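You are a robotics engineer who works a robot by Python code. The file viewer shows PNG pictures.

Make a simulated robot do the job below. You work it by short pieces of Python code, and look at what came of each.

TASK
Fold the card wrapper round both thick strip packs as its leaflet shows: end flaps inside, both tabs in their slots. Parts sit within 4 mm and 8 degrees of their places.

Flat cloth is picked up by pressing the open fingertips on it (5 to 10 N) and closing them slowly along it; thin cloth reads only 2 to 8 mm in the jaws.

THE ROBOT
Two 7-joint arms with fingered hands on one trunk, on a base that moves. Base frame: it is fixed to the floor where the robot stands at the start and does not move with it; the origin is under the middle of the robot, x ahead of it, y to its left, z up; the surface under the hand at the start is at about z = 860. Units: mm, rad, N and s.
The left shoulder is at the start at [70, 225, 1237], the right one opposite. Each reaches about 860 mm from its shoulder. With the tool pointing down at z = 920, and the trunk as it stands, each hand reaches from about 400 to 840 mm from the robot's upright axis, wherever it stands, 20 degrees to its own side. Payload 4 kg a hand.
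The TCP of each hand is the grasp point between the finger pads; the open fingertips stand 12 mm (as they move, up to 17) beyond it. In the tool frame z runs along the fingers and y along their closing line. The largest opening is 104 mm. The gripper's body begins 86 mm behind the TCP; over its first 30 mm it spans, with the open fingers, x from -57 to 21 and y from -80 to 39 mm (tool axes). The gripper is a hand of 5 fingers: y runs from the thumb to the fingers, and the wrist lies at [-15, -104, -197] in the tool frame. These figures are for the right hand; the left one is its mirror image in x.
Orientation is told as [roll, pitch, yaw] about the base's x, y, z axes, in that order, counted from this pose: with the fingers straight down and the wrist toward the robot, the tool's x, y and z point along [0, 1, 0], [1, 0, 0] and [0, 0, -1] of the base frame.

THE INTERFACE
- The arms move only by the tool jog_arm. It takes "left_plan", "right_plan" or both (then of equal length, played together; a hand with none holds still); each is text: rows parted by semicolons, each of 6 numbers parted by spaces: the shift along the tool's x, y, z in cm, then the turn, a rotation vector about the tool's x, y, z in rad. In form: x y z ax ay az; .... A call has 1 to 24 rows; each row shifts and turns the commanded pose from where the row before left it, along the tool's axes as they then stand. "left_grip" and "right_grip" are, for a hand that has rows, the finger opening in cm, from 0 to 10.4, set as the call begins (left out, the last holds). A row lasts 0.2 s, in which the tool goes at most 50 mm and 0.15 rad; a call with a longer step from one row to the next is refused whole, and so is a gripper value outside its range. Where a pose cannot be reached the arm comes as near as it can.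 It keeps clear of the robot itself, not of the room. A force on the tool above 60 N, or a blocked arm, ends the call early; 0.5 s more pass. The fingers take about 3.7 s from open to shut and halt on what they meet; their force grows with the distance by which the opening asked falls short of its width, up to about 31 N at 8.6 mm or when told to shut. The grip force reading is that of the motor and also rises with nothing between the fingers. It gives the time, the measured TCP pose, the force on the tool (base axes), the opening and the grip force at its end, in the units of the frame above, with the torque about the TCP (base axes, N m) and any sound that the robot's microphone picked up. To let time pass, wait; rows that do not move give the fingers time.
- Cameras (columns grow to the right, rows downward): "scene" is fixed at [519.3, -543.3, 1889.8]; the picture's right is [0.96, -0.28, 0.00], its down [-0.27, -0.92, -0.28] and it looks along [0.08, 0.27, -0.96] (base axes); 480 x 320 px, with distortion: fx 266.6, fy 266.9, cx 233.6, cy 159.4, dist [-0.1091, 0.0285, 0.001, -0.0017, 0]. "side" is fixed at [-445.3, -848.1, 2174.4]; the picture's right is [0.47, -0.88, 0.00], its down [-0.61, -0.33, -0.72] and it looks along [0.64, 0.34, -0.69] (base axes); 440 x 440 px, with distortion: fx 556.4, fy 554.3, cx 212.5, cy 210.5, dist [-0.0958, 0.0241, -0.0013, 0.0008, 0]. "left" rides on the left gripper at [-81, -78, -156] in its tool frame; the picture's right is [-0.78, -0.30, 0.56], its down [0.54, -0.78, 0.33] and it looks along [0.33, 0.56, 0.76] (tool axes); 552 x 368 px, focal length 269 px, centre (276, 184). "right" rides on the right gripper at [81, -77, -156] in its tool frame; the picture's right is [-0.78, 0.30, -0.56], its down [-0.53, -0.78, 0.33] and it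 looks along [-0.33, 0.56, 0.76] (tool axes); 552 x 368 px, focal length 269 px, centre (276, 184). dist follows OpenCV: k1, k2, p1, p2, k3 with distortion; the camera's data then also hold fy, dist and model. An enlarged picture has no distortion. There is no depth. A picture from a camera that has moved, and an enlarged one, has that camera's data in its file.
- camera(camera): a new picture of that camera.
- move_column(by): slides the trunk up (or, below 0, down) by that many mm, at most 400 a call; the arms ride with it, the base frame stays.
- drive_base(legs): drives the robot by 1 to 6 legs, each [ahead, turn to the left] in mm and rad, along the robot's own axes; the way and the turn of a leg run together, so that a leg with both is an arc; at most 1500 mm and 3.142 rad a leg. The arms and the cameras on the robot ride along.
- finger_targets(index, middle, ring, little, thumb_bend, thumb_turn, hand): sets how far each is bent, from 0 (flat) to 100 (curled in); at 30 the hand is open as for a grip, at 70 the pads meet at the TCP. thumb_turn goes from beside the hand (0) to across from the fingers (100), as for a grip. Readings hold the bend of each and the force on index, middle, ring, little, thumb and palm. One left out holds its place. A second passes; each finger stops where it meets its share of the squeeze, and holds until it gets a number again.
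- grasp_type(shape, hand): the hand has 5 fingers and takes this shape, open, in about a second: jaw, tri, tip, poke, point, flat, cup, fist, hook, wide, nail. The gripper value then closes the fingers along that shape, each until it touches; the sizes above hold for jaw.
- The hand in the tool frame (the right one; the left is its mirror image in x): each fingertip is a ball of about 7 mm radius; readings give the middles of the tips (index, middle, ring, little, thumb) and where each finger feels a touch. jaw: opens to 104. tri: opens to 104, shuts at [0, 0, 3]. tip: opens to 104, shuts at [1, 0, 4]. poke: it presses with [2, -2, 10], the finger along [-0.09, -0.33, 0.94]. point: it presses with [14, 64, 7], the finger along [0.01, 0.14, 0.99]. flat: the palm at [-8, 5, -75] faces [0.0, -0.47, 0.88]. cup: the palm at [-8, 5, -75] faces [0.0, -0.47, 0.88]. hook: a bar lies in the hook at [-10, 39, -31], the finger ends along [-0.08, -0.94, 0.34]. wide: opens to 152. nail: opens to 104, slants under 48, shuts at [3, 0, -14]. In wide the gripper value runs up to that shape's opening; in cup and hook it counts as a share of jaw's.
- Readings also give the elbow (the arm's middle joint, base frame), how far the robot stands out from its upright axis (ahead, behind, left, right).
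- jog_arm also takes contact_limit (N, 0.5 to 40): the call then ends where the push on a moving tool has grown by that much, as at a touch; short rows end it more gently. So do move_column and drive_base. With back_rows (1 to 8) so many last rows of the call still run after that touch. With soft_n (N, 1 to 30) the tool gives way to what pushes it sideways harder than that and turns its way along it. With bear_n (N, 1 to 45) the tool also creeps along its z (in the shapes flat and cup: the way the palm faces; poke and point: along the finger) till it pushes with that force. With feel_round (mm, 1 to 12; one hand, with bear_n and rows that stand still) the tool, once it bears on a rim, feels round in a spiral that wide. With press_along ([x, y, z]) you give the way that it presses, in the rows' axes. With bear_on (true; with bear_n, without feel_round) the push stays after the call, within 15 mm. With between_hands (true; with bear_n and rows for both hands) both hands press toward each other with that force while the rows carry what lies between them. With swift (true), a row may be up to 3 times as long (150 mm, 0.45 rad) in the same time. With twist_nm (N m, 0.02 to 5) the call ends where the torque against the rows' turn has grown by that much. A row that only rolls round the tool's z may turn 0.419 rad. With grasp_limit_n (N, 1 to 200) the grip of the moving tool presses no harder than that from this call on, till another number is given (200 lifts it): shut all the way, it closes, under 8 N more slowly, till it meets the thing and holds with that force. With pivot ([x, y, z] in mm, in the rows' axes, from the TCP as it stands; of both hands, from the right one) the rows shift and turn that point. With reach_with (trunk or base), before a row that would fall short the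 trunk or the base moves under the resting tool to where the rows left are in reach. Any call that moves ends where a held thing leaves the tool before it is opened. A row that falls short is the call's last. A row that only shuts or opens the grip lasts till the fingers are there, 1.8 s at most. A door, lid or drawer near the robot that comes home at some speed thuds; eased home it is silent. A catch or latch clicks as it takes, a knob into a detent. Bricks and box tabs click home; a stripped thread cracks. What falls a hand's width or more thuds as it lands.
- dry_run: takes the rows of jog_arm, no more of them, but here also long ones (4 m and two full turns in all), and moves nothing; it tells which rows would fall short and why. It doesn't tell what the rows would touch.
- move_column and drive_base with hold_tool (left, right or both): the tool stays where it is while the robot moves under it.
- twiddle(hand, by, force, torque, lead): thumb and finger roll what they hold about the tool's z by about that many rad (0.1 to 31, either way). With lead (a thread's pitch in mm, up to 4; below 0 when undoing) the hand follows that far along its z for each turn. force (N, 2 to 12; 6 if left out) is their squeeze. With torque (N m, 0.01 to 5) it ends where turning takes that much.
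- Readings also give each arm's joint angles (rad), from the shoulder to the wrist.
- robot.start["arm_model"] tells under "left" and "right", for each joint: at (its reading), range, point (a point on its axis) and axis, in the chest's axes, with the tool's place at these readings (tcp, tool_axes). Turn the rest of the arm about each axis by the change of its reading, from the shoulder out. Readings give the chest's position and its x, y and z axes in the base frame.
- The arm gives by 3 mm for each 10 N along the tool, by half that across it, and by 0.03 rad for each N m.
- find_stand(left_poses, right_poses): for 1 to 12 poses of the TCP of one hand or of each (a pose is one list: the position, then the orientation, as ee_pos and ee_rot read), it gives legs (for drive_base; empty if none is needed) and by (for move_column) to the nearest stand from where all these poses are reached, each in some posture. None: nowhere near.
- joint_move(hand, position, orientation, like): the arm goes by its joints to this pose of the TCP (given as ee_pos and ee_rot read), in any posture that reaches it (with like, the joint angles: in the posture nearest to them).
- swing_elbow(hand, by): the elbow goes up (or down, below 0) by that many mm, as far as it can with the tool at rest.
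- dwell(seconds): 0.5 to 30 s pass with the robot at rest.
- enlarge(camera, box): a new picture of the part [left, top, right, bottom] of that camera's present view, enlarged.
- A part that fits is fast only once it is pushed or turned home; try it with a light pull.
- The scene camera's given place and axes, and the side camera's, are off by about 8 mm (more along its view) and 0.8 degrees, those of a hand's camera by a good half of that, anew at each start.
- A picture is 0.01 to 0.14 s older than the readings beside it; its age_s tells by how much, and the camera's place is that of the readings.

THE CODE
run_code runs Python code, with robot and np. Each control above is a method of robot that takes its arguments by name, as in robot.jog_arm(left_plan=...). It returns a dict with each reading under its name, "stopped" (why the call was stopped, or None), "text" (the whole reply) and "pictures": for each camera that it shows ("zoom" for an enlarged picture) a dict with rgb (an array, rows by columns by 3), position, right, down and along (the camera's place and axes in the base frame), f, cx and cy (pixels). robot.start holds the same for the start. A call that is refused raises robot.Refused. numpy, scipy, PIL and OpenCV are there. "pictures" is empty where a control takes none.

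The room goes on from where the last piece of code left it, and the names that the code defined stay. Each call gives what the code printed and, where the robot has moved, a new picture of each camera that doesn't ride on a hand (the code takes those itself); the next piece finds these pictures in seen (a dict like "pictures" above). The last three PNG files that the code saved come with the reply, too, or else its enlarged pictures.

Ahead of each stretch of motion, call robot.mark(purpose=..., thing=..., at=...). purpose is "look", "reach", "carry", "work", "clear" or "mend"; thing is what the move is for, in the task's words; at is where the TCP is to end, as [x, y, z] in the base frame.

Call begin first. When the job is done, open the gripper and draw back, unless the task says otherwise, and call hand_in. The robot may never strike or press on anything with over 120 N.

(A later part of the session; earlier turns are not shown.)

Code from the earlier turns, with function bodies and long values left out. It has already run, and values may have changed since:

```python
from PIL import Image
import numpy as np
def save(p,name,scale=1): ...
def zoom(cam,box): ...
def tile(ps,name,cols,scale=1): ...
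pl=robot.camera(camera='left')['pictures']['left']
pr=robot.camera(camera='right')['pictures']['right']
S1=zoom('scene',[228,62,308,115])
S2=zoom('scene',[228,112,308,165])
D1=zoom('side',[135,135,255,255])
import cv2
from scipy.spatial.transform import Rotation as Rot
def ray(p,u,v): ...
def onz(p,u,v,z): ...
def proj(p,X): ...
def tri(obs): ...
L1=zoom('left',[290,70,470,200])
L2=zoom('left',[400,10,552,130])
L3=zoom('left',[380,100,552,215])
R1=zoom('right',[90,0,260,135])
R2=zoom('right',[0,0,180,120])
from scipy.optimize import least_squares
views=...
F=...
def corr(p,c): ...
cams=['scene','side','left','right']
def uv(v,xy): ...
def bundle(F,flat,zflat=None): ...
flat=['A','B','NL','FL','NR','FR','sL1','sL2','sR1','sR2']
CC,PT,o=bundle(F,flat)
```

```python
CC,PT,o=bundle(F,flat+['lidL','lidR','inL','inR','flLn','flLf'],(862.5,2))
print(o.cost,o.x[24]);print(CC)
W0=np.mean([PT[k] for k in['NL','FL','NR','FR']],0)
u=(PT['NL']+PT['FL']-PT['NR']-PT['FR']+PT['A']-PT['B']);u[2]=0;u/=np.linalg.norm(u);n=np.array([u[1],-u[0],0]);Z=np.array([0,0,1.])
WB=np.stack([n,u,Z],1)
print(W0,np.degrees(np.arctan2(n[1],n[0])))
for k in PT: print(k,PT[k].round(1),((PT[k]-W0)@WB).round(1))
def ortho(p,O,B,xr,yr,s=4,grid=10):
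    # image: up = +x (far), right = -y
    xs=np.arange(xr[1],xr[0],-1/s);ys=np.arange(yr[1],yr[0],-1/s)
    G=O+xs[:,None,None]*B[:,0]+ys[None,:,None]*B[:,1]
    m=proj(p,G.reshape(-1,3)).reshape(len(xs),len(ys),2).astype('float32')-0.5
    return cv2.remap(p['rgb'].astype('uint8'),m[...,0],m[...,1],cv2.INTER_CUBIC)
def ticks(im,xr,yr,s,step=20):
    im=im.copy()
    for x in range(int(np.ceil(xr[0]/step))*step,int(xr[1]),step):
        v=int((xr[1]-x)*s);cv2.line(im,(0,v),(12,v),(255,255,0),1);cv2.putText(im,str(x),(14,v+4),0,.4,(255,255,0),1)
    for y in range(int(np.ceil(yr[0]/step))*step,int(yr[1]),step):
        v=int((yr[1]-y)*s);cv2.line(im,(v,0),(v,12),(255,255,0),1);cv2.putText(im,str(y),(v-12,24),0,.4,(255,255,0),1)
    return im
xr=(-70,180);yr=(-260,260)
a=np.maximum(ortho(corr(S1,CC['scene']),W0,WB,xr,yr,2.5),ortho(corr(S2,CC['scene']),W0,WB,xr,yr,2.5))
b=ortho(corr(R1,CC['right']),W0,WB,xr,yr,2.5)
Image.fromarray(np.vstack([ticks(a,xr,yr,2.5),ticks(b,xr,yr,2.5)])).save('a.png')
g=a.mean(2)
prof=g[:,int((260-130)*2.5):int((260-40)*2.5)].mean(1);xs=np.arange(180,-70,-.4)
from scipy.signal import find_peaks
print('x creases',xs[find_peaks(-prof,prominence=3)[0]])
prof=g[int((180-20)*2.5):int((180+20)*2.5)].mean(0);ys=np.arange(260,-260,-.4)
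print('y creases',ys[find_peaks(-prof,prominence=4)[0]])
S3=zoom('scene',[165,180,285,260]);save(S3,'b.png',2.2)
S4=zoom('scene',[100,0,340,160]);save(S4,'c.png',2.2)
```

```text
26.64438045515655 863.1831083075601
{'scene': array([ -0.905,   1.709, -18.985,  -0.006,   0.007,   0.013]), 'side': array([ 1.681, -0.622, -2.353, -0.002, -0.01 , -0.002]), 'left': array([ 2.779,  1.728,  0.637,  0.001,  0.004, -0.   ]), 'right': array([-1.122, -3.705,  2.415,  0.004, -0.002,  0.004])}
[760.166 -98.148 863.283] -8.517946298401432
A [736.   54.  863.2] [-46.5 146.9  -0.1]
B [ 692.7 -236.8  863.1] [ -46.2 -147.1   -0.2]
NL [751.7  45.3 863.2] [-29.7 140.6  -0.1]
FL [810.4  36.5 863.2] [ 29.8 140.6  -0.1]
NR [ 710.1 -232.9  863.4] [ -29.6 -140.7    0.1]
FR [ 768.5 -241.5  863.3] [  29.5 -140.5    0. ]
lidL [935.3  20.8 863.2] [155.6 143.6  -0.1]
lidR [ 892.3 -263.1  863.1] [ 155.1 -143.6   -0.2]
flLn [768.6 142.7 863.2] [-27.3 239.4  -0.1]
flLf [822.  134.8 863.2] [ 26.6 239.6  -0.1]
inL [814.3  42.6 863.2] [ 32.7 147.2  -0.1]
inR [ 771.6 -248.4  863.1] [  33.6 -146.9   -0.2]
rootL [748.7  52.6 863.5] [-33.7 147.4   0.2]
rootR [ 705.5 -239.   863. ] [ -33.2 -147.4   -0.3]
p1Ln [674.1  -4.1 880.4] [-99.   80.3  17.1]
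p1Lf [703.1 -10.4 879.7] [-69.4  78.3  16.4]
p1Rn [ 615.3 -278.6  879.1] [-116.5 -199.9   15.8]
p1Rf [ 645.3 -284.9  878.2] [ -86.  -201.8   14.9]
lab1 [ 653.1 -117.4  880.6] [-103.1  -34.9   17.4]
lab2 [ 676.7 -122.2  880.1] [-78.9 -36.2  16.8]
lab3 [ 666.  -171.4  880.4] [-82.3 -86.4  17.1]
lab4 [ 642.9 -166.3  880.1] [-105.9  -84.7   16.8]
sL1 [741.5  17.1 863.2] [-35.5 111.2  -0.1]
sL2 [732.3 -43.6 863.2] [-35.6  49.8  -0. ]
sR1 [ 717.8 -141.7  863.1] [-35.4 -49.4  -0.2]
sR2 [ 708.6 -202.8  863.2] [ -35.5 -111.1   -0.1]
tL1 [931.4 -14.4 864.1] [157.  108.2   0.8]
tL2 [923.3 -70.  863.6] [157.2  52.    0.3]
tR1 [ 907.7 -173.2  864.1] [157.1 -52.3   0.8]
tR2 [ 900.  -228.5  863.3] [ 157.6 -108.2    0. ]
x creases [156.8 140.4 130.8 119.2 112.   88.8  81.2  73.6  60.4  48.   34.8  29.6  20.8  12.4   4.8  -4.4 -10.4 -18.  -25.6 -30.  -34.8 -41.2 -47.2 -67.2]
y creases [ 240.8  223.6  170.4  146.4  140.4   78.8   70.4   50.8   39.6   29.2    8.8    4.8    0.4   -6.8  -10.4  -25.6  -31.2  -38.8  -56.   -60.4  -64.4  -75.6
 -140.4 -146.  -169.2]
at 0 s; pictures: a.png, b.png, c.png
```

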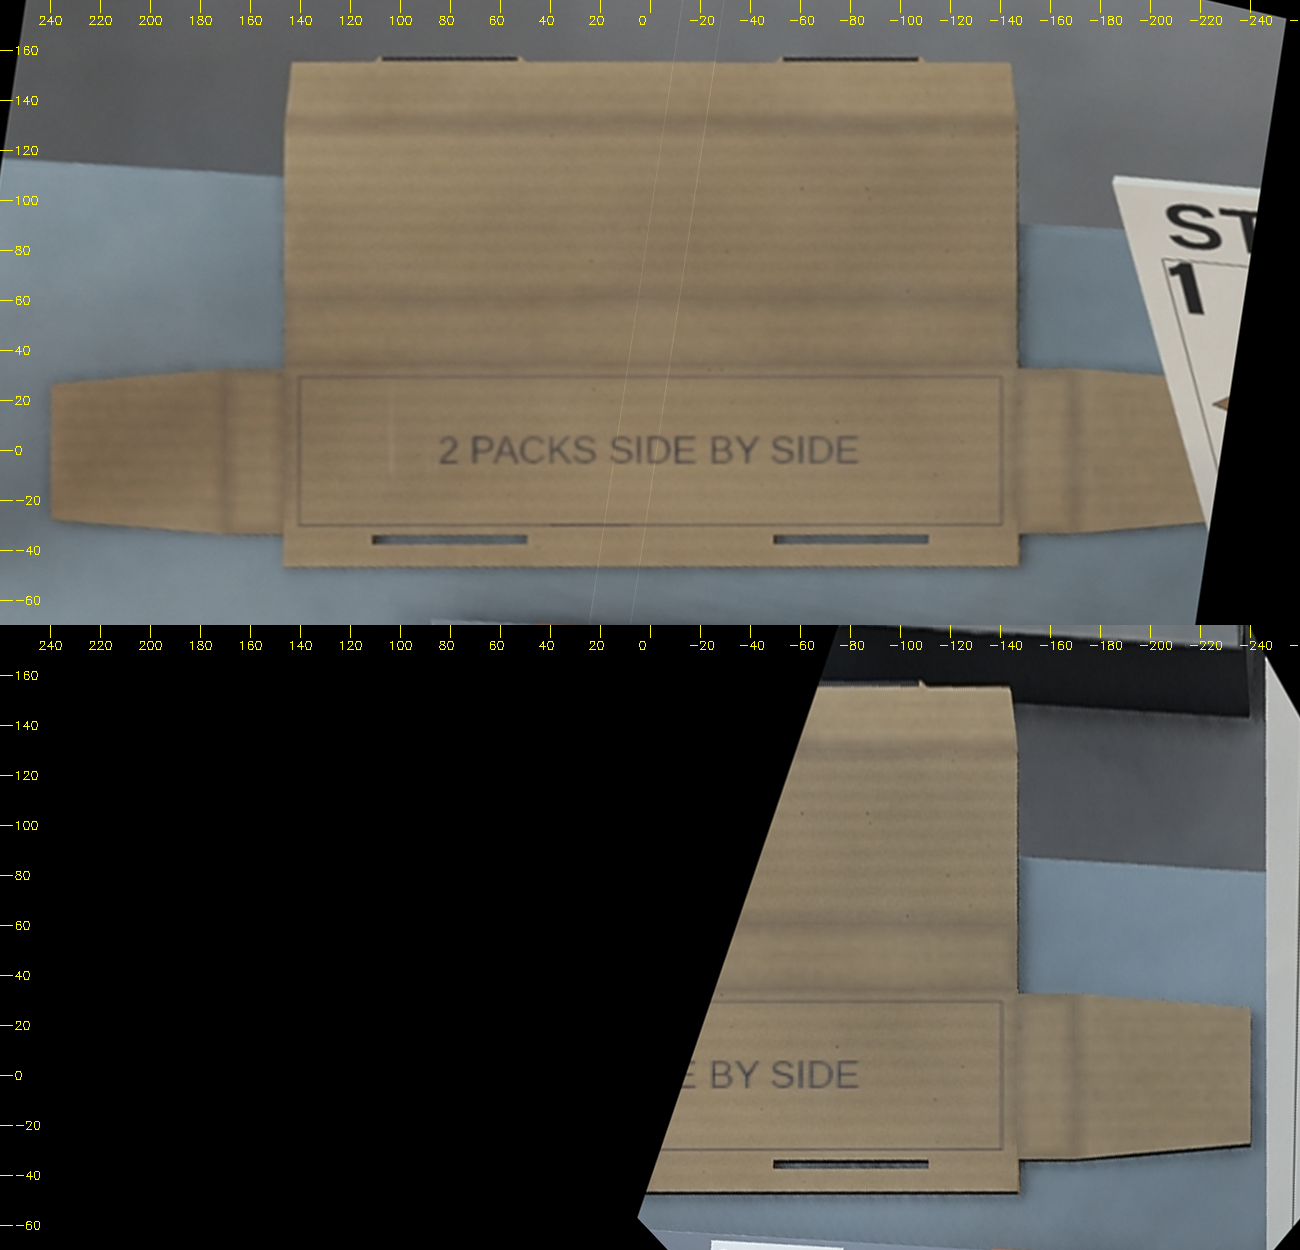

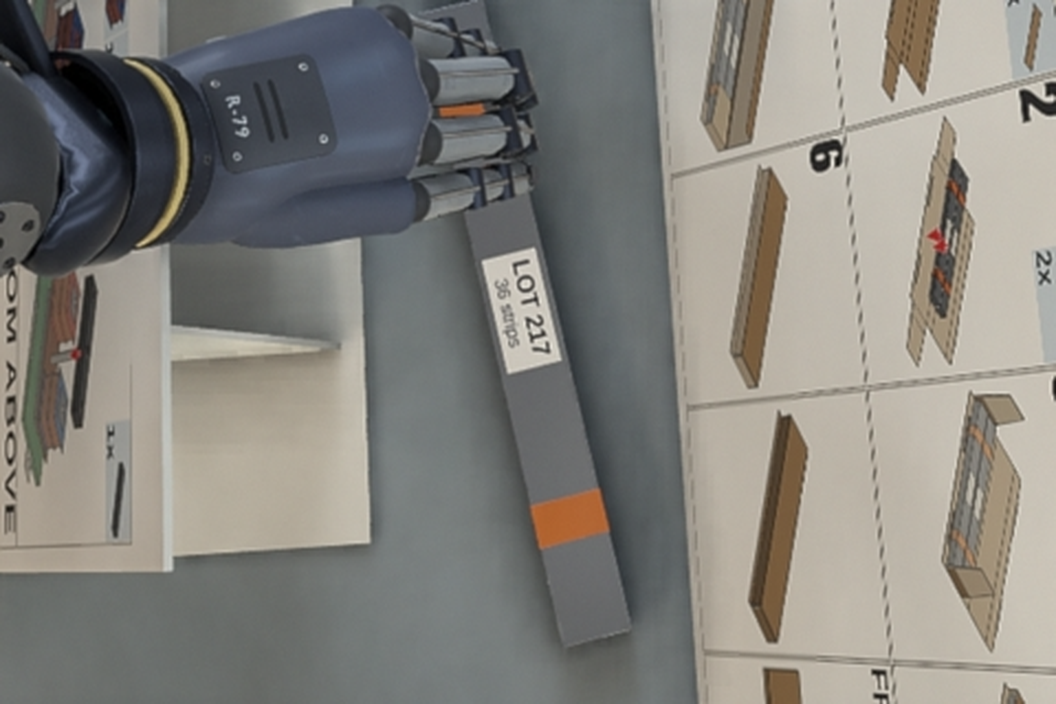

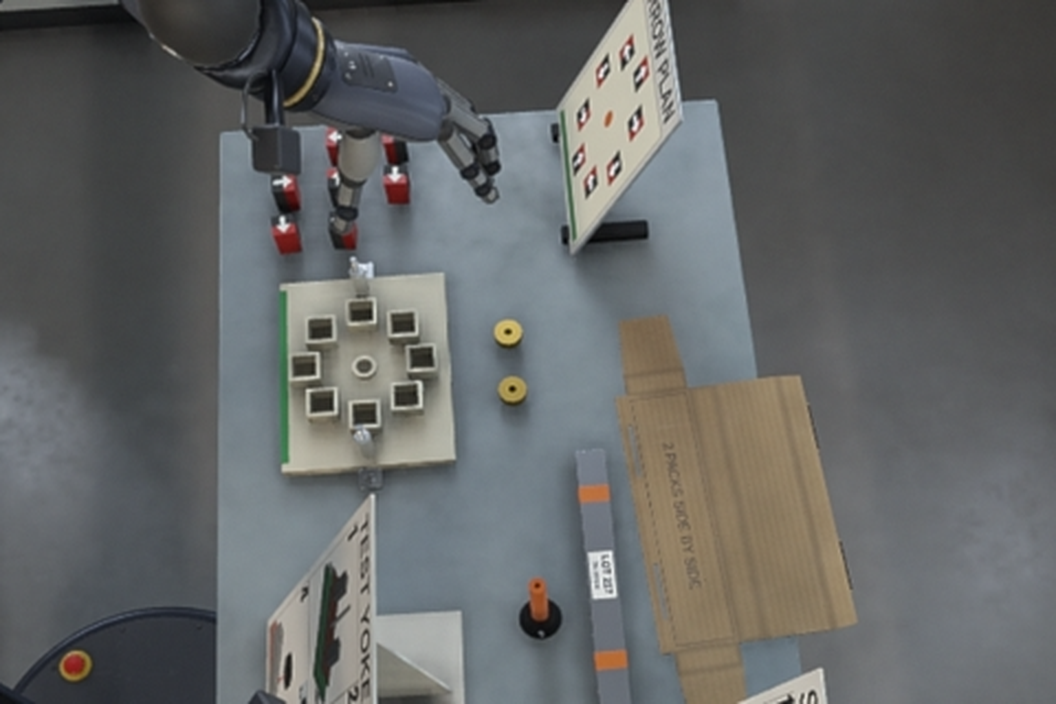

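```python
S5=zoom('scene',[110,100,380,320]);save(S5,'a.png',2.4)
D2=zoom('side',[0,80,270,350]);save(D2,'b.png',2.5)
D3=zoom('side',[200,150,400,350]);save(D3,'c.png',2.5)
```

```text
at 0 s; pictures: a.png, b.png, c.png
```

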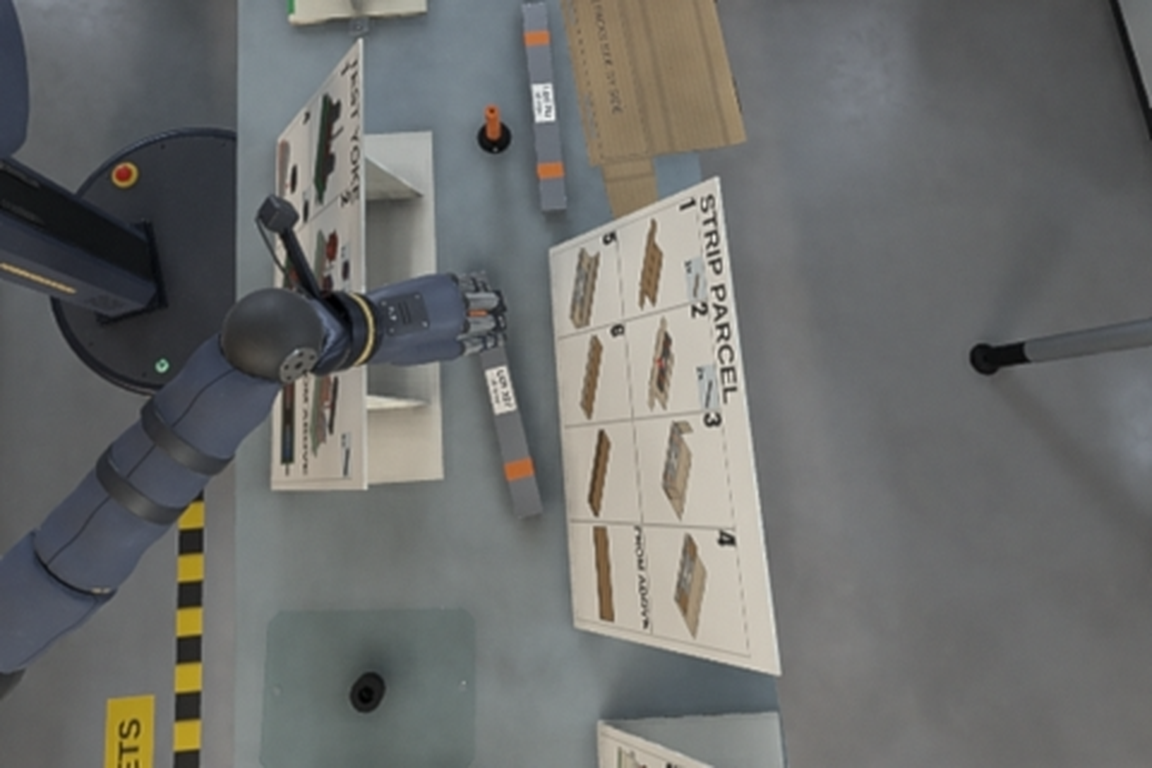

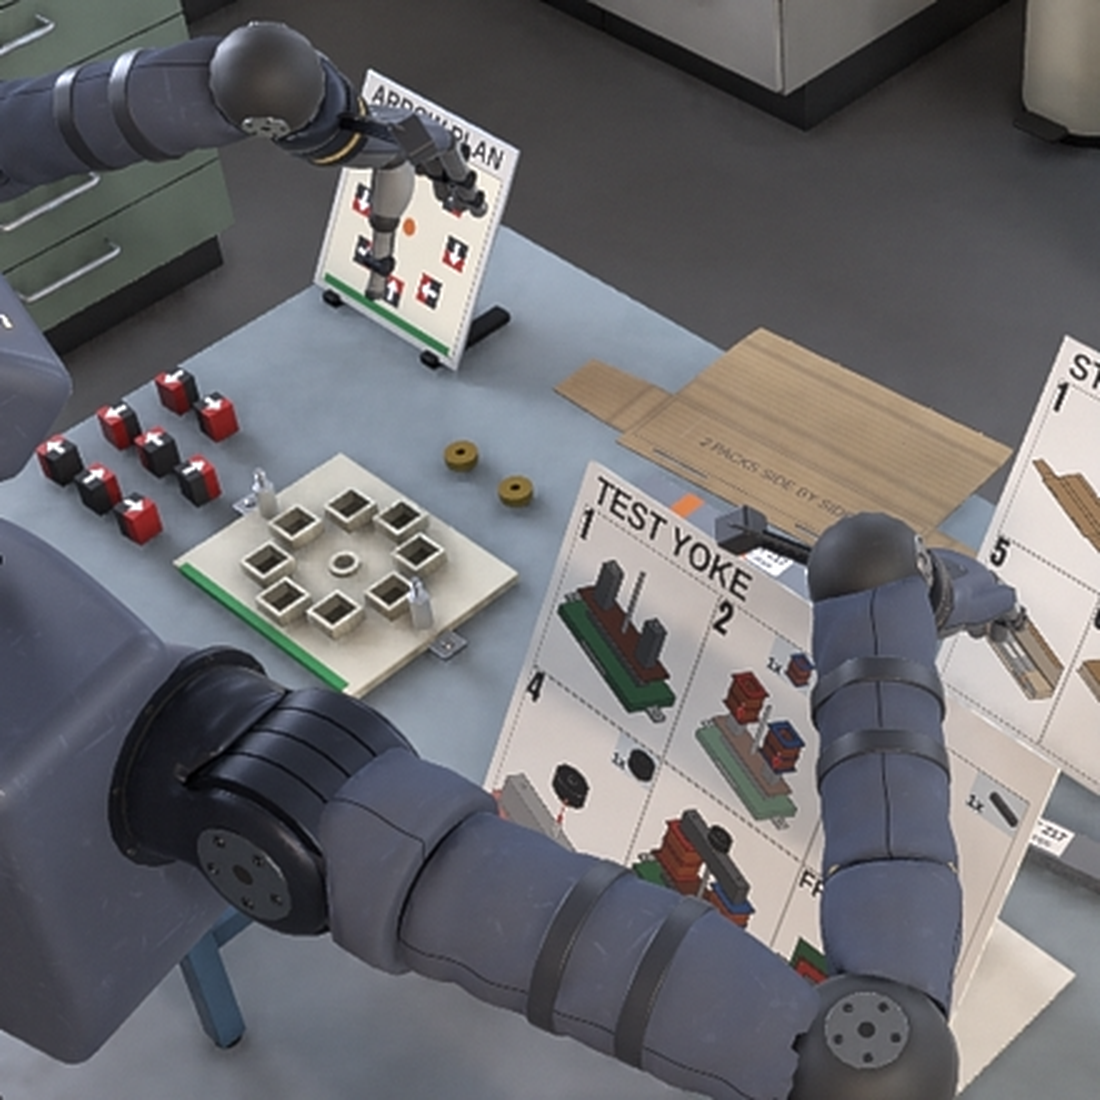

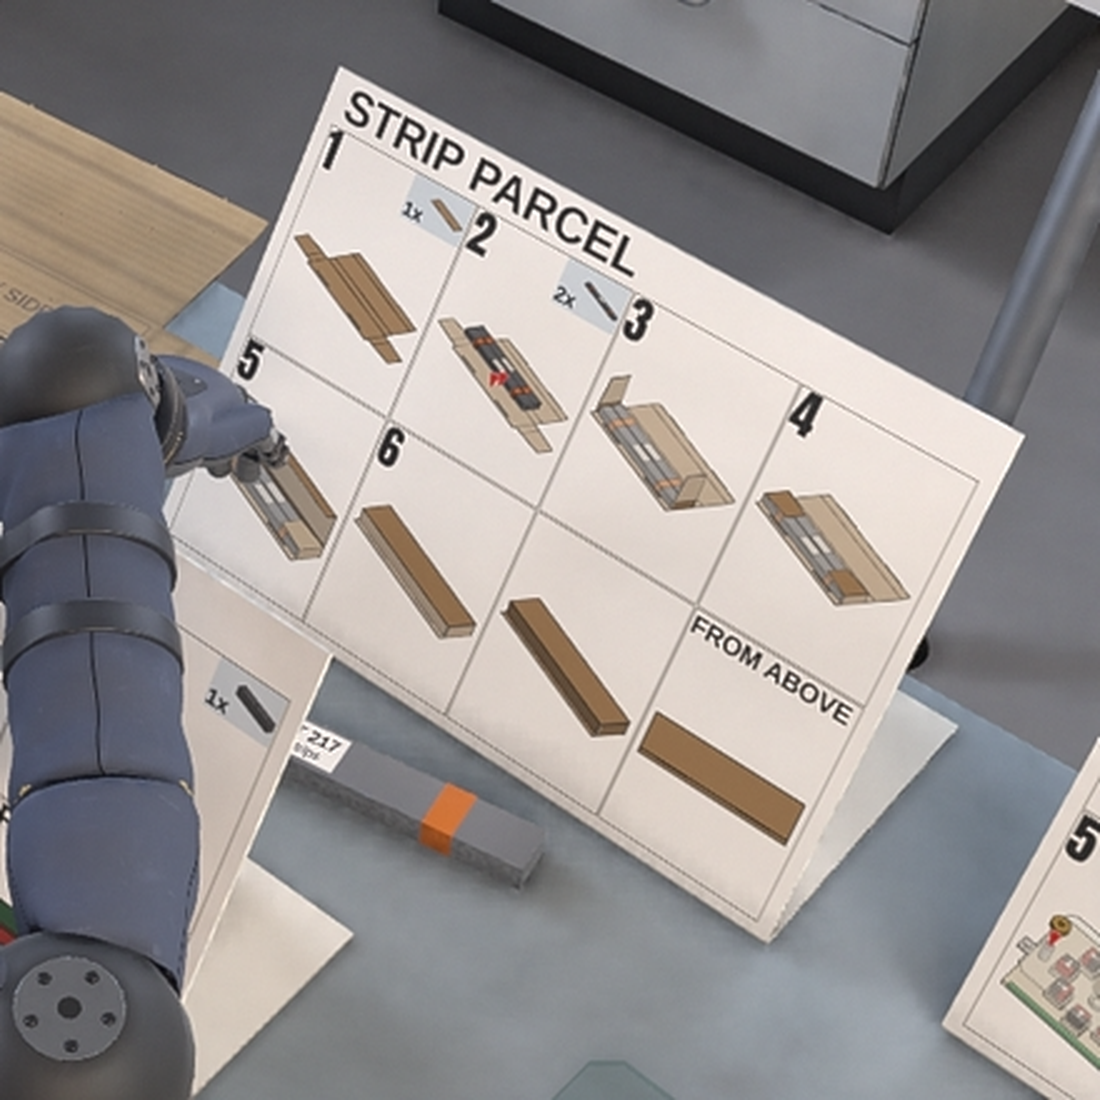

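```python
views.update({'S3':(S3,2.2,0,'scene'),'S4':(S4,2.2,0,'scene'),'S5':(S5,2.4,0,'scene'),'D2':(D2,2.5,0,'side'),'D3':(D3,2.5,0,'side'),'pl':(pl,2,0,'left'),'pr':(pr,2,736,'right')})
F2=dict(F);F2.update({
'spTL':{'S5':(719,177),'D3':(339,66),'S2':(811,1227)},
'spTR':{'S5':(781,676),'D3':(1025,435)},
'spBR':{'S5':(575,629),'D3':(769,942)},
'spBL':{'S5':(550,249),'pr':(398,1038)},
'tyTL':{'S5':(361,38),'D2':(589,460),'D1':(79,530)},
'tyTR':{'S5':(367,490),'D3':(333,657),'S3':(172,571)},
'tyFootR':{'S3':(371,543),'D3':(354,937)},
'p2Rn':{'S3':(564,647),'D3':(519,870)},
'p2Rf':{'S3':(631,630),'D3':(546,833)},
'p2b1':{'S3':(530,505),'D3':(421,819)},
'p2b2':{'S3':(599,488),'D3':(448,784)},
'p2b3':{'S3':(609,532),'D3':(477,798)},
'p2b4':{'S3':(541,549),'D3':(451,834)},
'p2l3':{'S3':(562,362),'D3':(353,742)},
'p2l4':{'S3':(508,374),'D3':(331,770)},
'post':{'S4':(537,584),'R2':(436,935)},
'apTR':{'S4':(683,120),'D2':(519,152)},
'apBR':{'S4':(573,253),'D2':(455,370),'pl':(551,447)},
'y1':{'S4':(508,331),'D2':(461,452),'pl':(646,493)},
'y2':{'S4':(512,389),'D2':(515,487),'pl':(721,472)},
'plateFR':{'S4':(455,459),'D2':(518,574),'pl':(849,534)},
})
CC,PT,o=bundle(F2,flat+['lidL','lidR','inL','inR','flLn','flLf'],(862.5,2))
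print(o.cost,o.x[24]);print(CC)
W0=np.mean([PT[k] for k in['NL','FL','NR','FR']],0)
u=(PT['NL']+PT['FL']-PT['NR']-PT['FR']+PT['A']-PT['B']);u[2]=0;u/=np.linalg.norm(u);n=np.array([u[1],-u[0],0]);Z=np.array([0,0,1.])
WB=np.stack([n,u,Z],1)
print(W0,np.degrees(np.arctan2(n[1],n[0])))
for k in PT: print(k,PT[k].round(1),((PT[k]-W0)@WB).round(1))
def V(v): return corr(views[v][0],CC[views[v][3]])
def oz(v,xy,z): return onz(V(v),*uv(v,xy),z)
for nm,v,xy,z in [('tyBR','S5',(272,490),860),('tyBL','S5',(277,140),860),('tableNear1','S5',(238,10),860),('tableNear2','S5',(234,760),860),('tableFarL','S4',(717,100),860),('tableFar','S2',(728,1126),860),('tyFootL','S5',(431,131),862),('postbase','S4',(540,618),863),('p2Lf','S3',(483,0),881),('p2l1','S3',(481,259),881),('p2l2','S3',(535,247),881),('baseEdge','S5',(52,290),250),('baseEdge2','S5',(200,127),250)]:
    X=oz(v,xy,z);print(nm,X.round(1),((X-W0)@WB).round(1))
```

```text
32.122669000657496 863.2430213983961
{'scene': array([ -2.464,   1.326, -18.23 ,  -0.006,   0.008,   0.014]), 'side': array([ 4.776, -0.674, -2.716, -0.002, -0.011, -0.001]), 'left': array([2.724, 1.555, 0.844, 0.001, 0.004, 0.   ]), 'right': array([-1.584, -4.237,  2.37 ,  0.003, -0.002,  0.004])}
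[760.378 -98.066 863.344] -8.561739521366304
A [736.3  54.  863.2] [-46.4 146.8  -0.1]
B [ 692.8 -236.6  863.1] [ -46.2 -147.1   -0.2]
NL [752.   45.4 863.3] [-29.6 140.6  -0.1]
FL [810.7  36.5 863.3] [ 29.8 140.6  -0.1]
NR [ 710.2 -232.7  863.5] [ -29.6 -140.7    0.1]
FR [ 768.6 -241.4  863.4] [  29.5 -140.5    0. ]
lidL [935.6  20.8 863.3] [155.6 143.6  -0.1]
lidR [ 892.3 -263.1  863.1] [ 155.  -143.5   -0.2]
flLn [769.  142.7 863.2] [-27.3 239.4  -0.1]
flLf [822.3 134.8 863.3] [ 26.6 239.5  -0.1]
inL [814.6  42.6 863.2] [ 32.7 147.2  -0.1]
inR [ 771.7 -248.3  863.2] [  33.5 -146.8   -0.1]
rootL [749.   52.6 863.5] [-33.7 147.3   0.2]
rootR [ 705.6 -238.8  863.1] [ -33.2 -147.4   -0.2]
p1Ln [674.4  -4.  880.4] [-99.   80.2  17. ]
p1Lf [703.4 -10.3 879.7] [-69.4  78.3  16.4]
p1Rn [ 615.4 -278.3  879.2] [-116.5 -199.8   15.9]
p1Rf [ 645.3 -284.7  878.4] [ -86.  -201.7   15. ]
lab1 [ 653.3 -117.2  880.7] [-103.1  -34.9   17.4]
lab2 [ 676.9 -122.1  880.1] [-78.9 -36.2  16.8]
lab3 [ 666.1 -171.2  880.5] [-82.3 -86.3  17.1]
lab4 [ 643.1 -166.1  880.1] [-105.8  -84.7   16.8]
sL1 [741.8  17.1 863.2] [-35.5 111.1  -0.1]
sL2 [732.6 -43.6 863.3] [-35.6  49.8  -0. ]
sR1 [ 718.  -141.6  863.1] [-35.4 -49.4  -0.2]
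sR2 [ 708.7 -202.6  863.3] [ -35.5 -111.1   -0.1]
tL1 [931.7 -14.4 864.2] [156.9 108.2   0.8]
tL2 [923.5 -70.  863.7] [157.1  52.    0.4]
tR1 [ 907.8 -173.2  864.1] [157.  -52.3   0.8]
tR2 [ 900.1 -228.4  863.4] [ 157.6 -108.1    0. ]
spTL [ 759.2 -360.5 1125.9] [  37.9 -259.7  262.6]
spTR [ 659.6 -771.1 1125. ] [   0.6 -680.5  261.6]
spBR [ 510.7 -735.4  865.8] [-152.  -667.4    2.4]
spBL [ 611.3 -325.9  866. ] [-113.5 -247.5    2.6]
tyTL [ 474.4 -123.3 1127. ] [-279.1  -67.6  263.7]
tyTR [ 376.3 -534.  1123.4] [-314.9 -488.3  260. ]
tyFootR [ 415.4 -543.4  860.1] [-274.9 -491.8   -3.3]
p2Rn [ 483.7 -607.7  877.4] [-197.8 -545.1   14. ]
p2Rf [ 512.9 -609.9  876.1] [-168.5 -543.    12.8]
p2b1 [ 486.7 -548.6  880.5] [-203.6 -486.2   17.2]
p2b2 [ 517.1 -550.8  877.1] [-173.1 -483.9   13.7]
p2b3 [ 515.8 -569.1  877.6] [-171.8 -502.2   14.3]
p2b4 [ 485.9 -567.   879.9] [-201.6 -504.5   16.6]
p2l3 [ 517.2 -495.2  879.6] [-181.4 -428.9   16.3]
p2l4 [ 493.2 -493.2  881.1] [-205.4 -430.5   17.8]
post [ 589.1 -164.1  950.6] [-159.6  -90.8   87.2]
apTR [ 848.1  210.  1053. ] [ 40.9 317.7 189.7]
apBR [744.7 236.2 867.5] [-65.2 328.2   4.2]
y1 [647.5 155.9 877.7] [-149.4  234.3   14.3]
y2 [632.4  87.6 877.7] [-154.2  164.6   14.3]
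plateFR [551.5  28.5 871.5] [-225.4   94.     8.2]
tyBR [ 226.5 -497.8  860. ] [-468.4 -474.8   -3.3]
tyBL [324.1 -85.9 860. ] [-433.3  -52.9   -3.3]
tableNear1 [314.6 108.8 860. ] [-471.6  138.2   -3.3]
tableNear2 [ 130.1 -750.1  860. ] [-526.2 -738.6   -3.3]
tableFarL [971.  397.4 860. ] [134.5 521.3  -3.3]
tableFar [ 828.9 -256.9  860. ] [  91.4 -146.8   -3.3]
tyFootL [ 514.  -132.3  862. ] [-238.5  -70.5   -1.3]
postbase [ 588.2 -163.8  863. ] [-160.4  -90.6   -0.3]
p2Lf [ 529.5 -330.7  881. ] [-193.6 -264.4   17.7]
p2l1 [ 495.9 -442.3  881. ] [-210.3 -379.7   17.7]
p2l2 [ 520.2 -444.3  881. ] [-185.9 -378.1   17.7]
baseEdge [-264.    11.7  250. ] [-1029.3   -44.   -613.3]
baseEdge2 [ 70.6 256.7 250. ] [-734.9  248.1 -613.3]
at 0 s; pictures: none, as the robot has not moved
```

```python
D4=zoom('side',[0,170,270,440]);save(D4,'a.png',2.5)
S6=zoom('scene',[0,10,210,230]);save(S6,'b.png',2.4)
R3=zoom('right',[165,55,257,117]);L4=zoom('left',[285,135,377,197]);tile([R3,L4],'c.png',1,2)
r=robot.dry_run(right_plan='0 5 -5 0 0 0');print(r)
```

```text
{'stopped': None, 'text': 'every row is in reach\nright fingertips at the last pose, as now bent (base frame): [[572.0, -389.0, 1099.0], [573.0, -406.0, 1098.0], [573.0, -423.0, 1102.0], [571.0, -438.0, 1121.0], [455.0, -395.0, 1100.0]]', 'every row is in reach': '', 'right fingertips at the last pose, as now bent (base frame)': [[572.0, -389.0, 1099.0], [573.0, -406.0, 1098.0], [573.0, -423.0, 1102.0], [571.0, -438.0, 1121.0], [455.0, -395.0, 1100.0]], 'pictures': {}}
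at 0 s; pictures: scene, side, a.png, b.png, c.png
```

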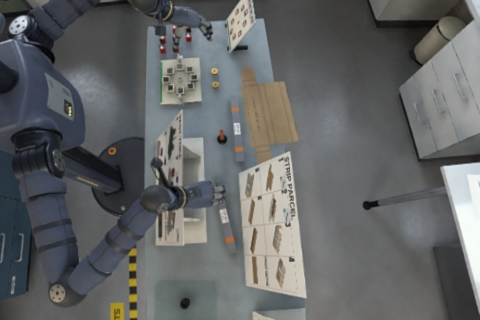

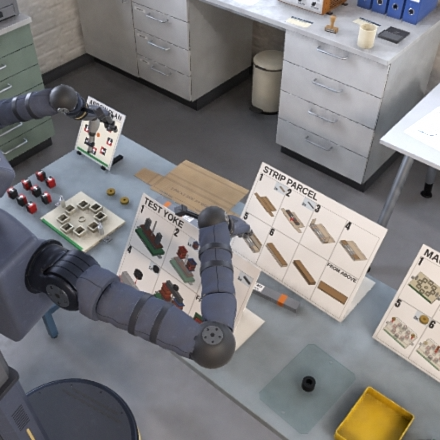

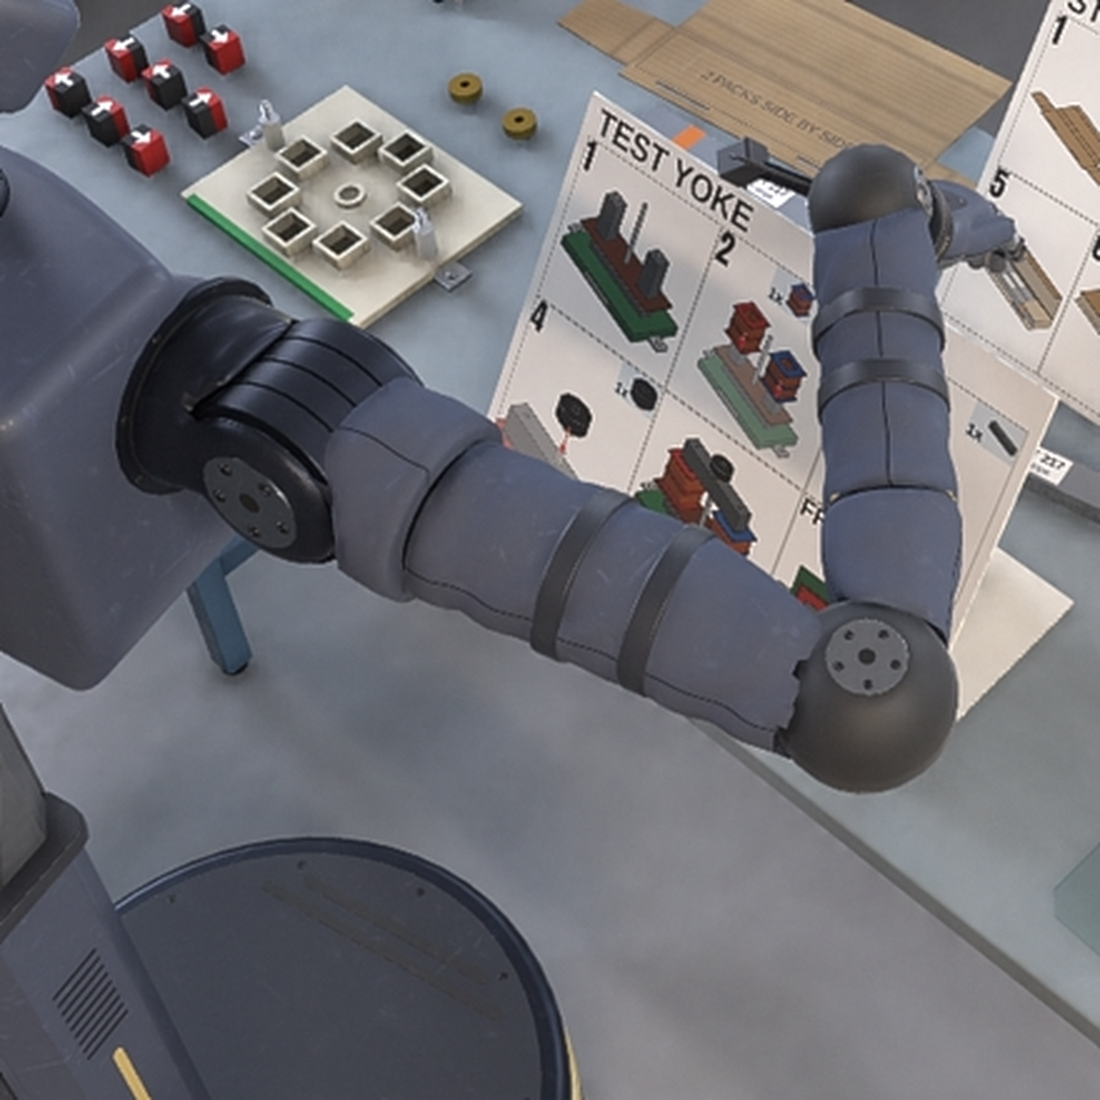

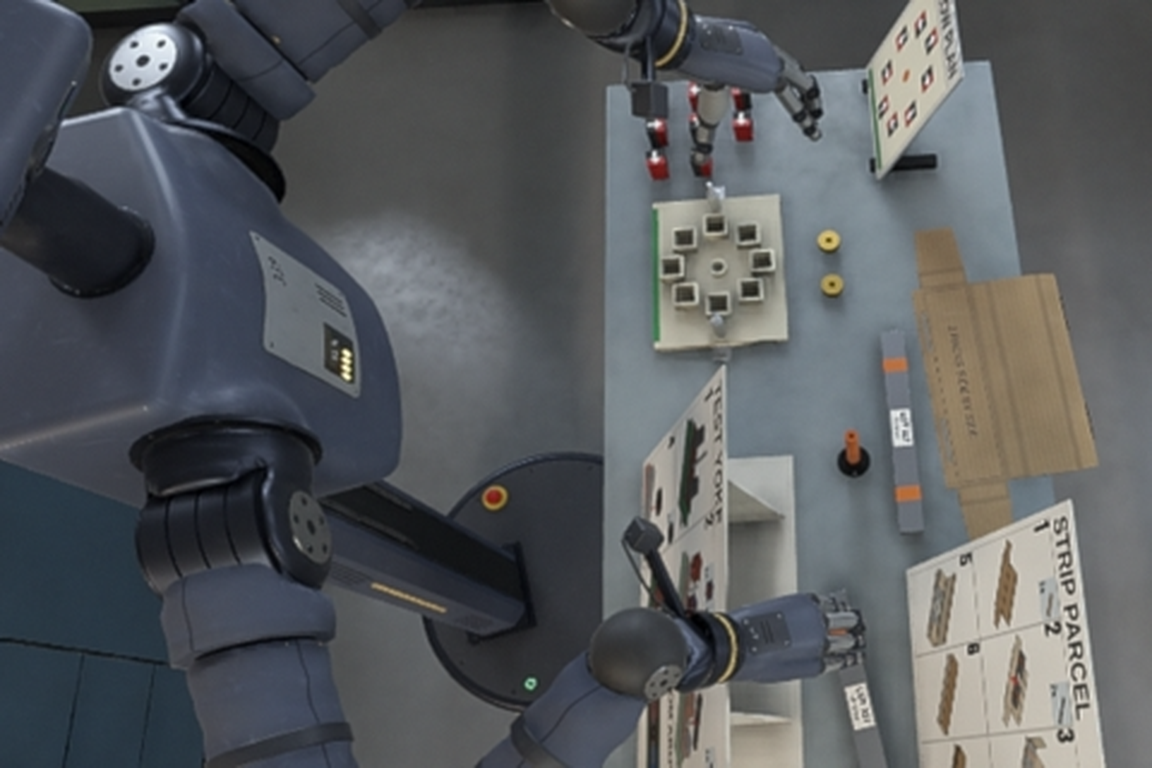

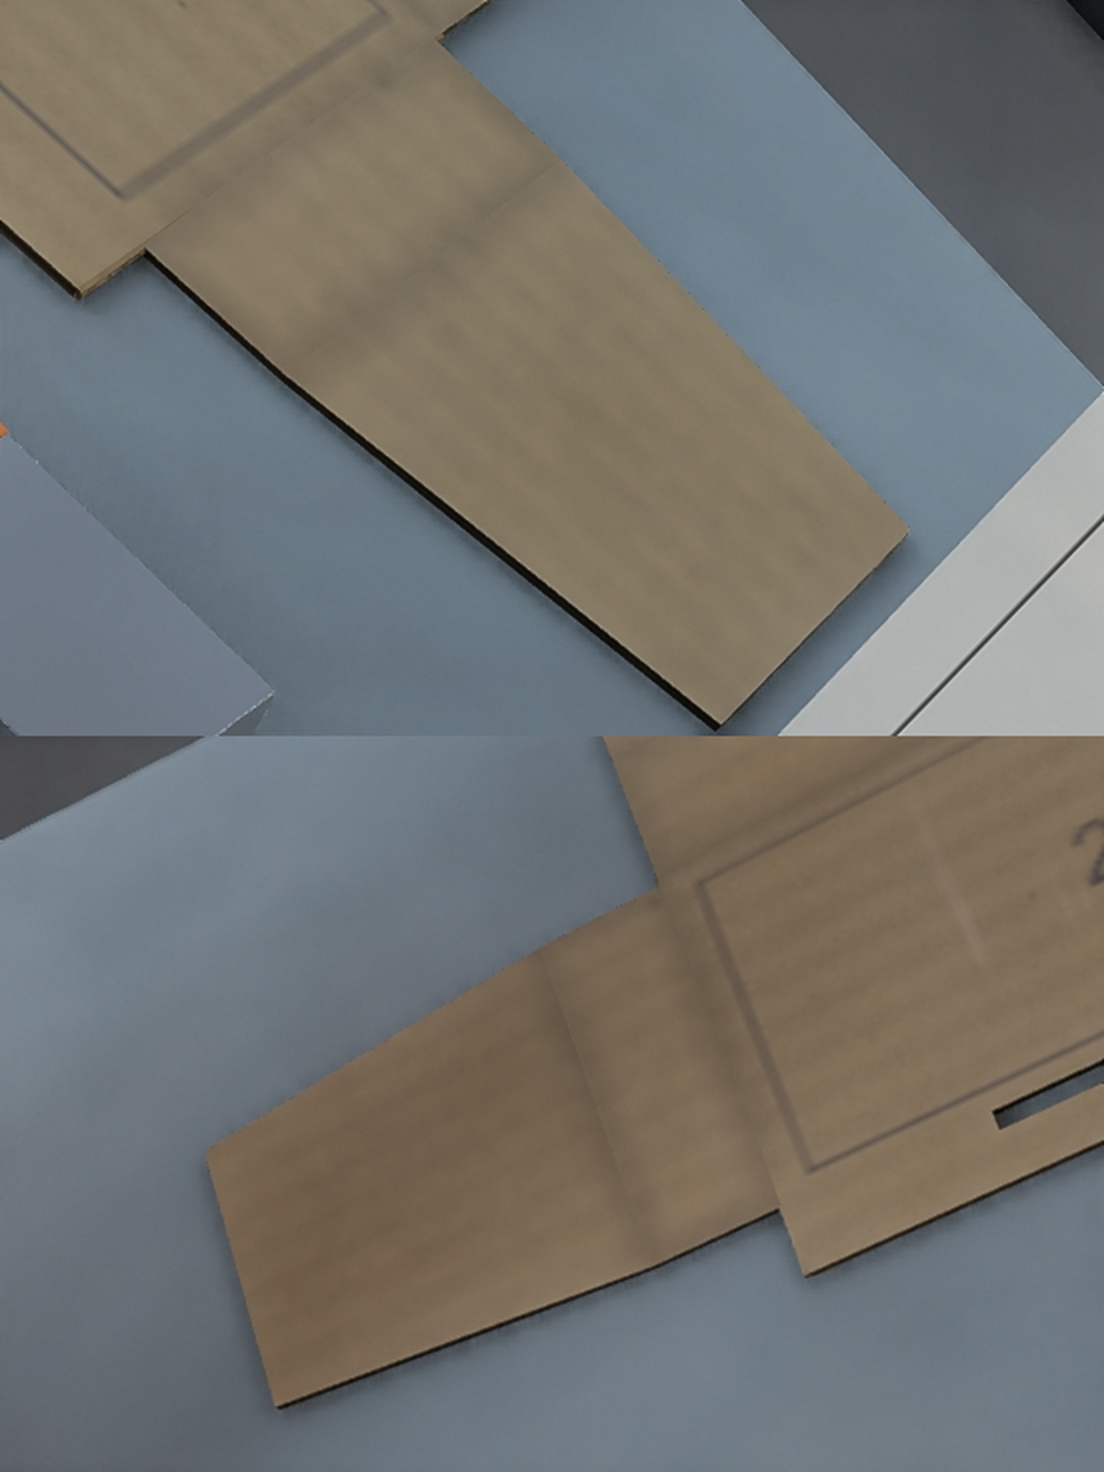

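```python
views.update({'S6':(S6,2.4,0,'scene'),'D4':(D4,2.5,0,'side')})
def ony(v,xy,y):
    o,d=ray(V(v),*uv(v,xy));return o+d*(y-o[1])/d[1]
for y in(-100,-125,-140): print(y,ony('S6',(395,465),y).round(),ony('D4',(80,690),y).round(),ony('D4',(210,562),y).round())
for y in(-50,-70): print('col',ony('S6',(525,620),y).round(),ony('D4',(85,830),y).round(),ony('D4',(205,1095),y).round())
print('leg',oz('D4',(236,672),0))
AM=robot.start['arm_model']
R0=np.array([[0,1,0],[1,0,0],[0,0,-1.]]).T
def rpy2R(r): return Rot.from_euler('xyz',r).as_matrix()@R0
def R2rpy(R): return Rot.from_matrix(R@R0.T).as_euler('xyz')
def rv(a): return Rot.from_rotvec(np.asarray(a,float)).as_matrix()
def fk(h,q,ch):
    m=AM[h];R=ch[1].copy();t=np.array(ch[0],float);P=[];A=[]
    for i in range(7):
        p=np.array(m['point'][i]);a=np.array(m['axis'][i]);a=a/np.linalg.norm(a)
        P.append(R@p+t);A.append(R@a)
        Ri=rv(a*(q[i]-m['at'][i]));t=t+R@(p-Ri@p);R=R@Ri
    return R@np.array(m['tcp'])+t,R@np.array(m['tool_axes']).T,np.array(P),np.array(A)
def chest(r): return (np.array(r['chest position']),np.array(r['chest axes']).T)
def ik(h,p,R,q0,ch,it=60):
    q=np.array(q0,float);lo,hi=np.array(AM[h]['range']).T
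    for _ in range(it):
        pp,RR,P,A=fk(h,q,ch);e=np.r_[(p-pp)/300,Rot.from_matrix(R@RR.T).as_rotvec()]
        if np.abs(e).max()<1e-4:break
        J=np.vstack([np.cross(A,pp-P).T/300,A.T])
        dq=J.T@np.linalg.solve(J@J.T+1e-3*np.eye(6),e);dq*=min(1,.3/np.abs(dq).max());q=np.clip(q+dq,lo+.02,hi-.02)
    return q,np.linalg.norm(e[:3])*300,np.linalg.norm(e[3:])
def Wp(x,y,z): return W0+WB@np.array([x,y,z],float)
def toW(p): return (np.asarray(p)-W0)@WB
def WR(yaw=0,pitch=0,roll=0):
    # yaw first about z, then tilts about wrapper axes (deg). pitch>0: fingers point back toward robot (wrist goes far). roll>0: fingers point left (wrist goes right)
    return WB@rv([np.radians(roll),0,0])@rv([0,np.radians(pitch),0])@rv([0,0,np.radians(yaw)])@R0
def quad(a,b,c,d,s=12):
    a,b,c,d=map(np.array,(a,b,c,d));n1=int(np.linalg.norm(b-a)/s)+2;n2=int(np.linalg.norm(d-a)/s)+2
    U,Vv=np.meshgrid(np.linspace(0,1,n1),np.linspace(0,1,n2));U=U.reshape(-1,1);Vv=Vv.reshape(-1,1)
    return a*(1-U)*(1-Vv)+b*U*(1-Vv)+c*U*Vv+d*(1-U)*Vv
from scipy.spatial import cKDTree
tyBL=np.array([324.1,-85.9,862]);tyBR=np.array([226.5,-497.8,862])
apd=np.array([.21,.978,0])*190
OBS={'TY':quad(PT['tyTL'],PT['tyTR'],tyBR,tyBL,6),'SP':quad(PT['spTL'],PT['spTR'],PT['spBR'],PT['spBL'],6),
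 'AP':quad(PT['apTR'],PT['apTR']+apd,PT['apBR']+apd,PT['apBR'],6),
 'post':np.array([[589+9*np.cos(a),-164+9*np.sin(a),z] for a in np.arange(0,6.28,.6) for z in np.arange(861,952,6)])}
KD={k:cKDTree(v) for k,v in OBS.items()}
def hand_sph(h):
    s=1 if h=='right' else -1
    L=[(-15,-104,-197,44),(-15,-70,-150,40),(-15,-45,-125,40),(-32,-10,-100,27),(-2,-10,-100,27),(-36,18,-72,20),(2,18,-72,20),(0,-40,-80,24),(0,-52,-45,14),(81,-77,-156,16),(86,-85,-167,20),(50,-80,-160,12)]
    L=np.array(L,float);L[:,0]*=s;return L
def clear(h,q,ch,extra=None):
    p,R,P,A=fk(h,q,ch);sh,el,wr=P[1],P[3],P[5]
    S=[np.r_[sh+(el-sh)*t,55] for t in np.linspace(0,1,12)]+[np.r_[el+(wr-el)*t,50-10*t] for t in np.linspace(0,1,12)]
    for x in hand_sph(h): S.append(np.r_[p+R@x[:3],x[3]])
    S=np.array(S);out={}
    for k,T in KD.items():
        d=T.query(S[:,:3])[0]-S[:,3];out[k]=(int(d.min()),int(d.argmin()))
    return out
st=robot.start
for h in('left','right'):
    p,R,P,A=fk(h,st[h+'_joint angles'],chest(st));print(p,R2rpy(R),P[3],np.linalg.norm(P[3]-P[1]),np.linalg.norm(P[5]-P[3]),clear(h,st[h+'_joint angles'],chest(st)))
def sols(h,p,R,ch,N=40,seed=0):
    rng=np.random.default_rng(seed);lo,hi=np.array(AM[h]['range']).T;out=[]
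    for _ in range(N):
        q,e,a=ik(h,p,R,rng.uniform(lo,hi),ch,40)
        if e<.5 and a<.01: out.append(q)
    return out
ch=(np.array([210,0,1237+140.]),np.eye(3))
for nm,p,R in[('pick',np.array([506.5,-469,876]),WR(185)),('place',Wp(-33,0,15),WR(180))]:
    print(nm)
    for q in sorted(sols('right',p,R,ch),key=lambda q:fk('right',q,ch)[2][3][2]): print(q,fk('right',q,ch)[2][3].round(),clear('right',q,ch))
```

```text
-100 [ 112. -100. 1062.] [ -46. -100. 1058.] [  66. -100. 1048.]
-125 [ 134. -125. 1109.] [ -59. -125. 1095.] [  49. -125. 1086.]
-140 [ 148. -140. 1138.] [ -67. -140. 1118.] [  39. -140. 1108.]
col [-100.  -50.  191.] [-56. -50. 869.] [-66. -50. 478.]
col [-75. -70. 260.] [-66. -70. 902.] [-75. -70. 521.]
leg [435.023 470.52    0.   ]
[ 573.087   82.712 1174.549] [-0.001 -0.001 -0.   ] [ 365.443  371.44  1266.785] 330.53546304255246 310.65111090031 {'TY': (216, 32), 'SP': (466, 30), 'AP': (314, 29), 'post': (350, 32)}
[ 464.323 -395.348 1051.897] [-0.002 -0.001 -0.   ] [  87.221 -553.52  1209.007] 330.6164562621256 310.6384412724228 {'TY': (-7, 31), 'SP': (196, 29), 'AP': (687, 30), 'post': (278, 30)}
pick
[ 0.426 -0.091  0.996  1.439  2.2    1.987 -1.02 ] [ 426. -211. 1081.] {'TY': (-52, 11), 'SP': (28, 32), 'AP': (528, 11), 'post': (149, 14)}
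[ 0.604 -0.176  1.256  1.439 -1.202 -1.805  2.017] [ 471. -186. 1110.] {'TY': (-45, 10), 'SP': (28, 32), 'AP': (488, 11), 'post': (138, 14)}
[ 0.057  0.841 -0.259  1.439 -2.2    1.987  0.145] [ 312. -467. 1155.] {'TY': (-38, 15), 'SP': (28, 32), 'AP': (667, 24), 'post': (248, 27)}
[ 0.902 -0.208  1.671  1.439 -1.549 -1.499  1.956] [ 535. -176. 1173.] {'TY': (26, 10), 'SP': (28, 32), 'AP': (456, 11), 'post': (165, 15)}
[ 0.902 -0.207  1.672  1.439  1.592  1.498 -1.185] [ 535. -176. 1173.] {'TY': (26, 10), 'SP': (28, 32), 'AP': (456, 11), 'post': (165, 15)}
[ 0.119  0.947 -0.443  1.439 -2.046  1.886  0.212] [ 322. -488. 1181.] {'TY': (-17, 15), 'SP': (28, 32), 'AP': (667, 24), 'post': (248, 27)}
[ 0.2    1.023 -0.616  1.439  1.207 -1.8   -2.89 ] [ 332. -501. 1202.] {'TY': (0, 15), 'SP': (28, 32), 'AP': (667, 24), 'post': (248, 27)}
[ 1.174 -0.126  2.058  1.439 -1.885 -1.204  2.001] [ 580. -201. 1241.] {'TY': (100, 9), 'SP': (28, 32), 'AP': (470, 11), 'post': (213, 16)}
[ 1.181 -0.122  2.068  1.439  1.247  1.196 -1.138] [ 581. -202. 1243.] {'TY': (102, 9), 'SP': (28, 32), 'AP': (471, 11), 'post': (214, 17)}
[ 1.226 -0.096  2.135  1.439  1.179  1.145 -1.117] [ 587. -210. 1255.] {'TY': (114, 9), 'SP': (28, 32), 'AP': (479, 11), 'post': (222, 17)}
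[ 1.014  1.167 -1.828  1.439  1.666 -1.391 -2.835] [ 402. -521. 1295.] {'TY': (82, 16), 'SP': (28, 32), 'AP': (667, 24), 'post': (248, 27)}
[ 1.297  1.106 -2.246  1.439 -1.316  1.252  0.281] [ 432. -513. 1321.] {'TY': (104, 17), 'SP': (28, 32), 'AP': (667, 24), 'post': (248, 27)}
[ 1.469  0.142  2.546  1.439  0.637  0.858 -0.854] [ 602. -283. 1328.] {'TY': (144, 29), 'SP': (28, 32), 'AP': (560, 11), 'post': (248, 27)}
[ 1.423  1.047 -2.459  1.439 -1.209  1.167  0.252] [ 452. -504. 1336.] {'TY': (116, 17), 'SP': (28, 32), 'AP': (667, 24), 'post': (248, 27)}
place
at 0 s; pictures: none, as the robot has not moved
```

```python
a=zoom('left',[185,130,277,200]);b=zoom('left',[240,275,332,345]);c=zoom('right',[275,135,367,205]);d=zoom('right',[270,220,430,340])
tile([a,b,c,d],'a.png',2,1.2)
print(proj(V('pr'),np.array([PT['tyTL']+(PT['tyTR']-PT['tyTL'])*t for t in(.2,.3,.4,.5,.55,.6,.65)]))*2+[0,736])
```

```text
[[-356.068  435.532]
 [ -33.683  735.871]
 [ 221.282  973.401]
 [ 427.973 1165.958]
 [ 517.307 1249.183]
 [ 598.916 1325.211]
 [ 673.759 1394.937]]
at 0 s; pictures: a.png
```

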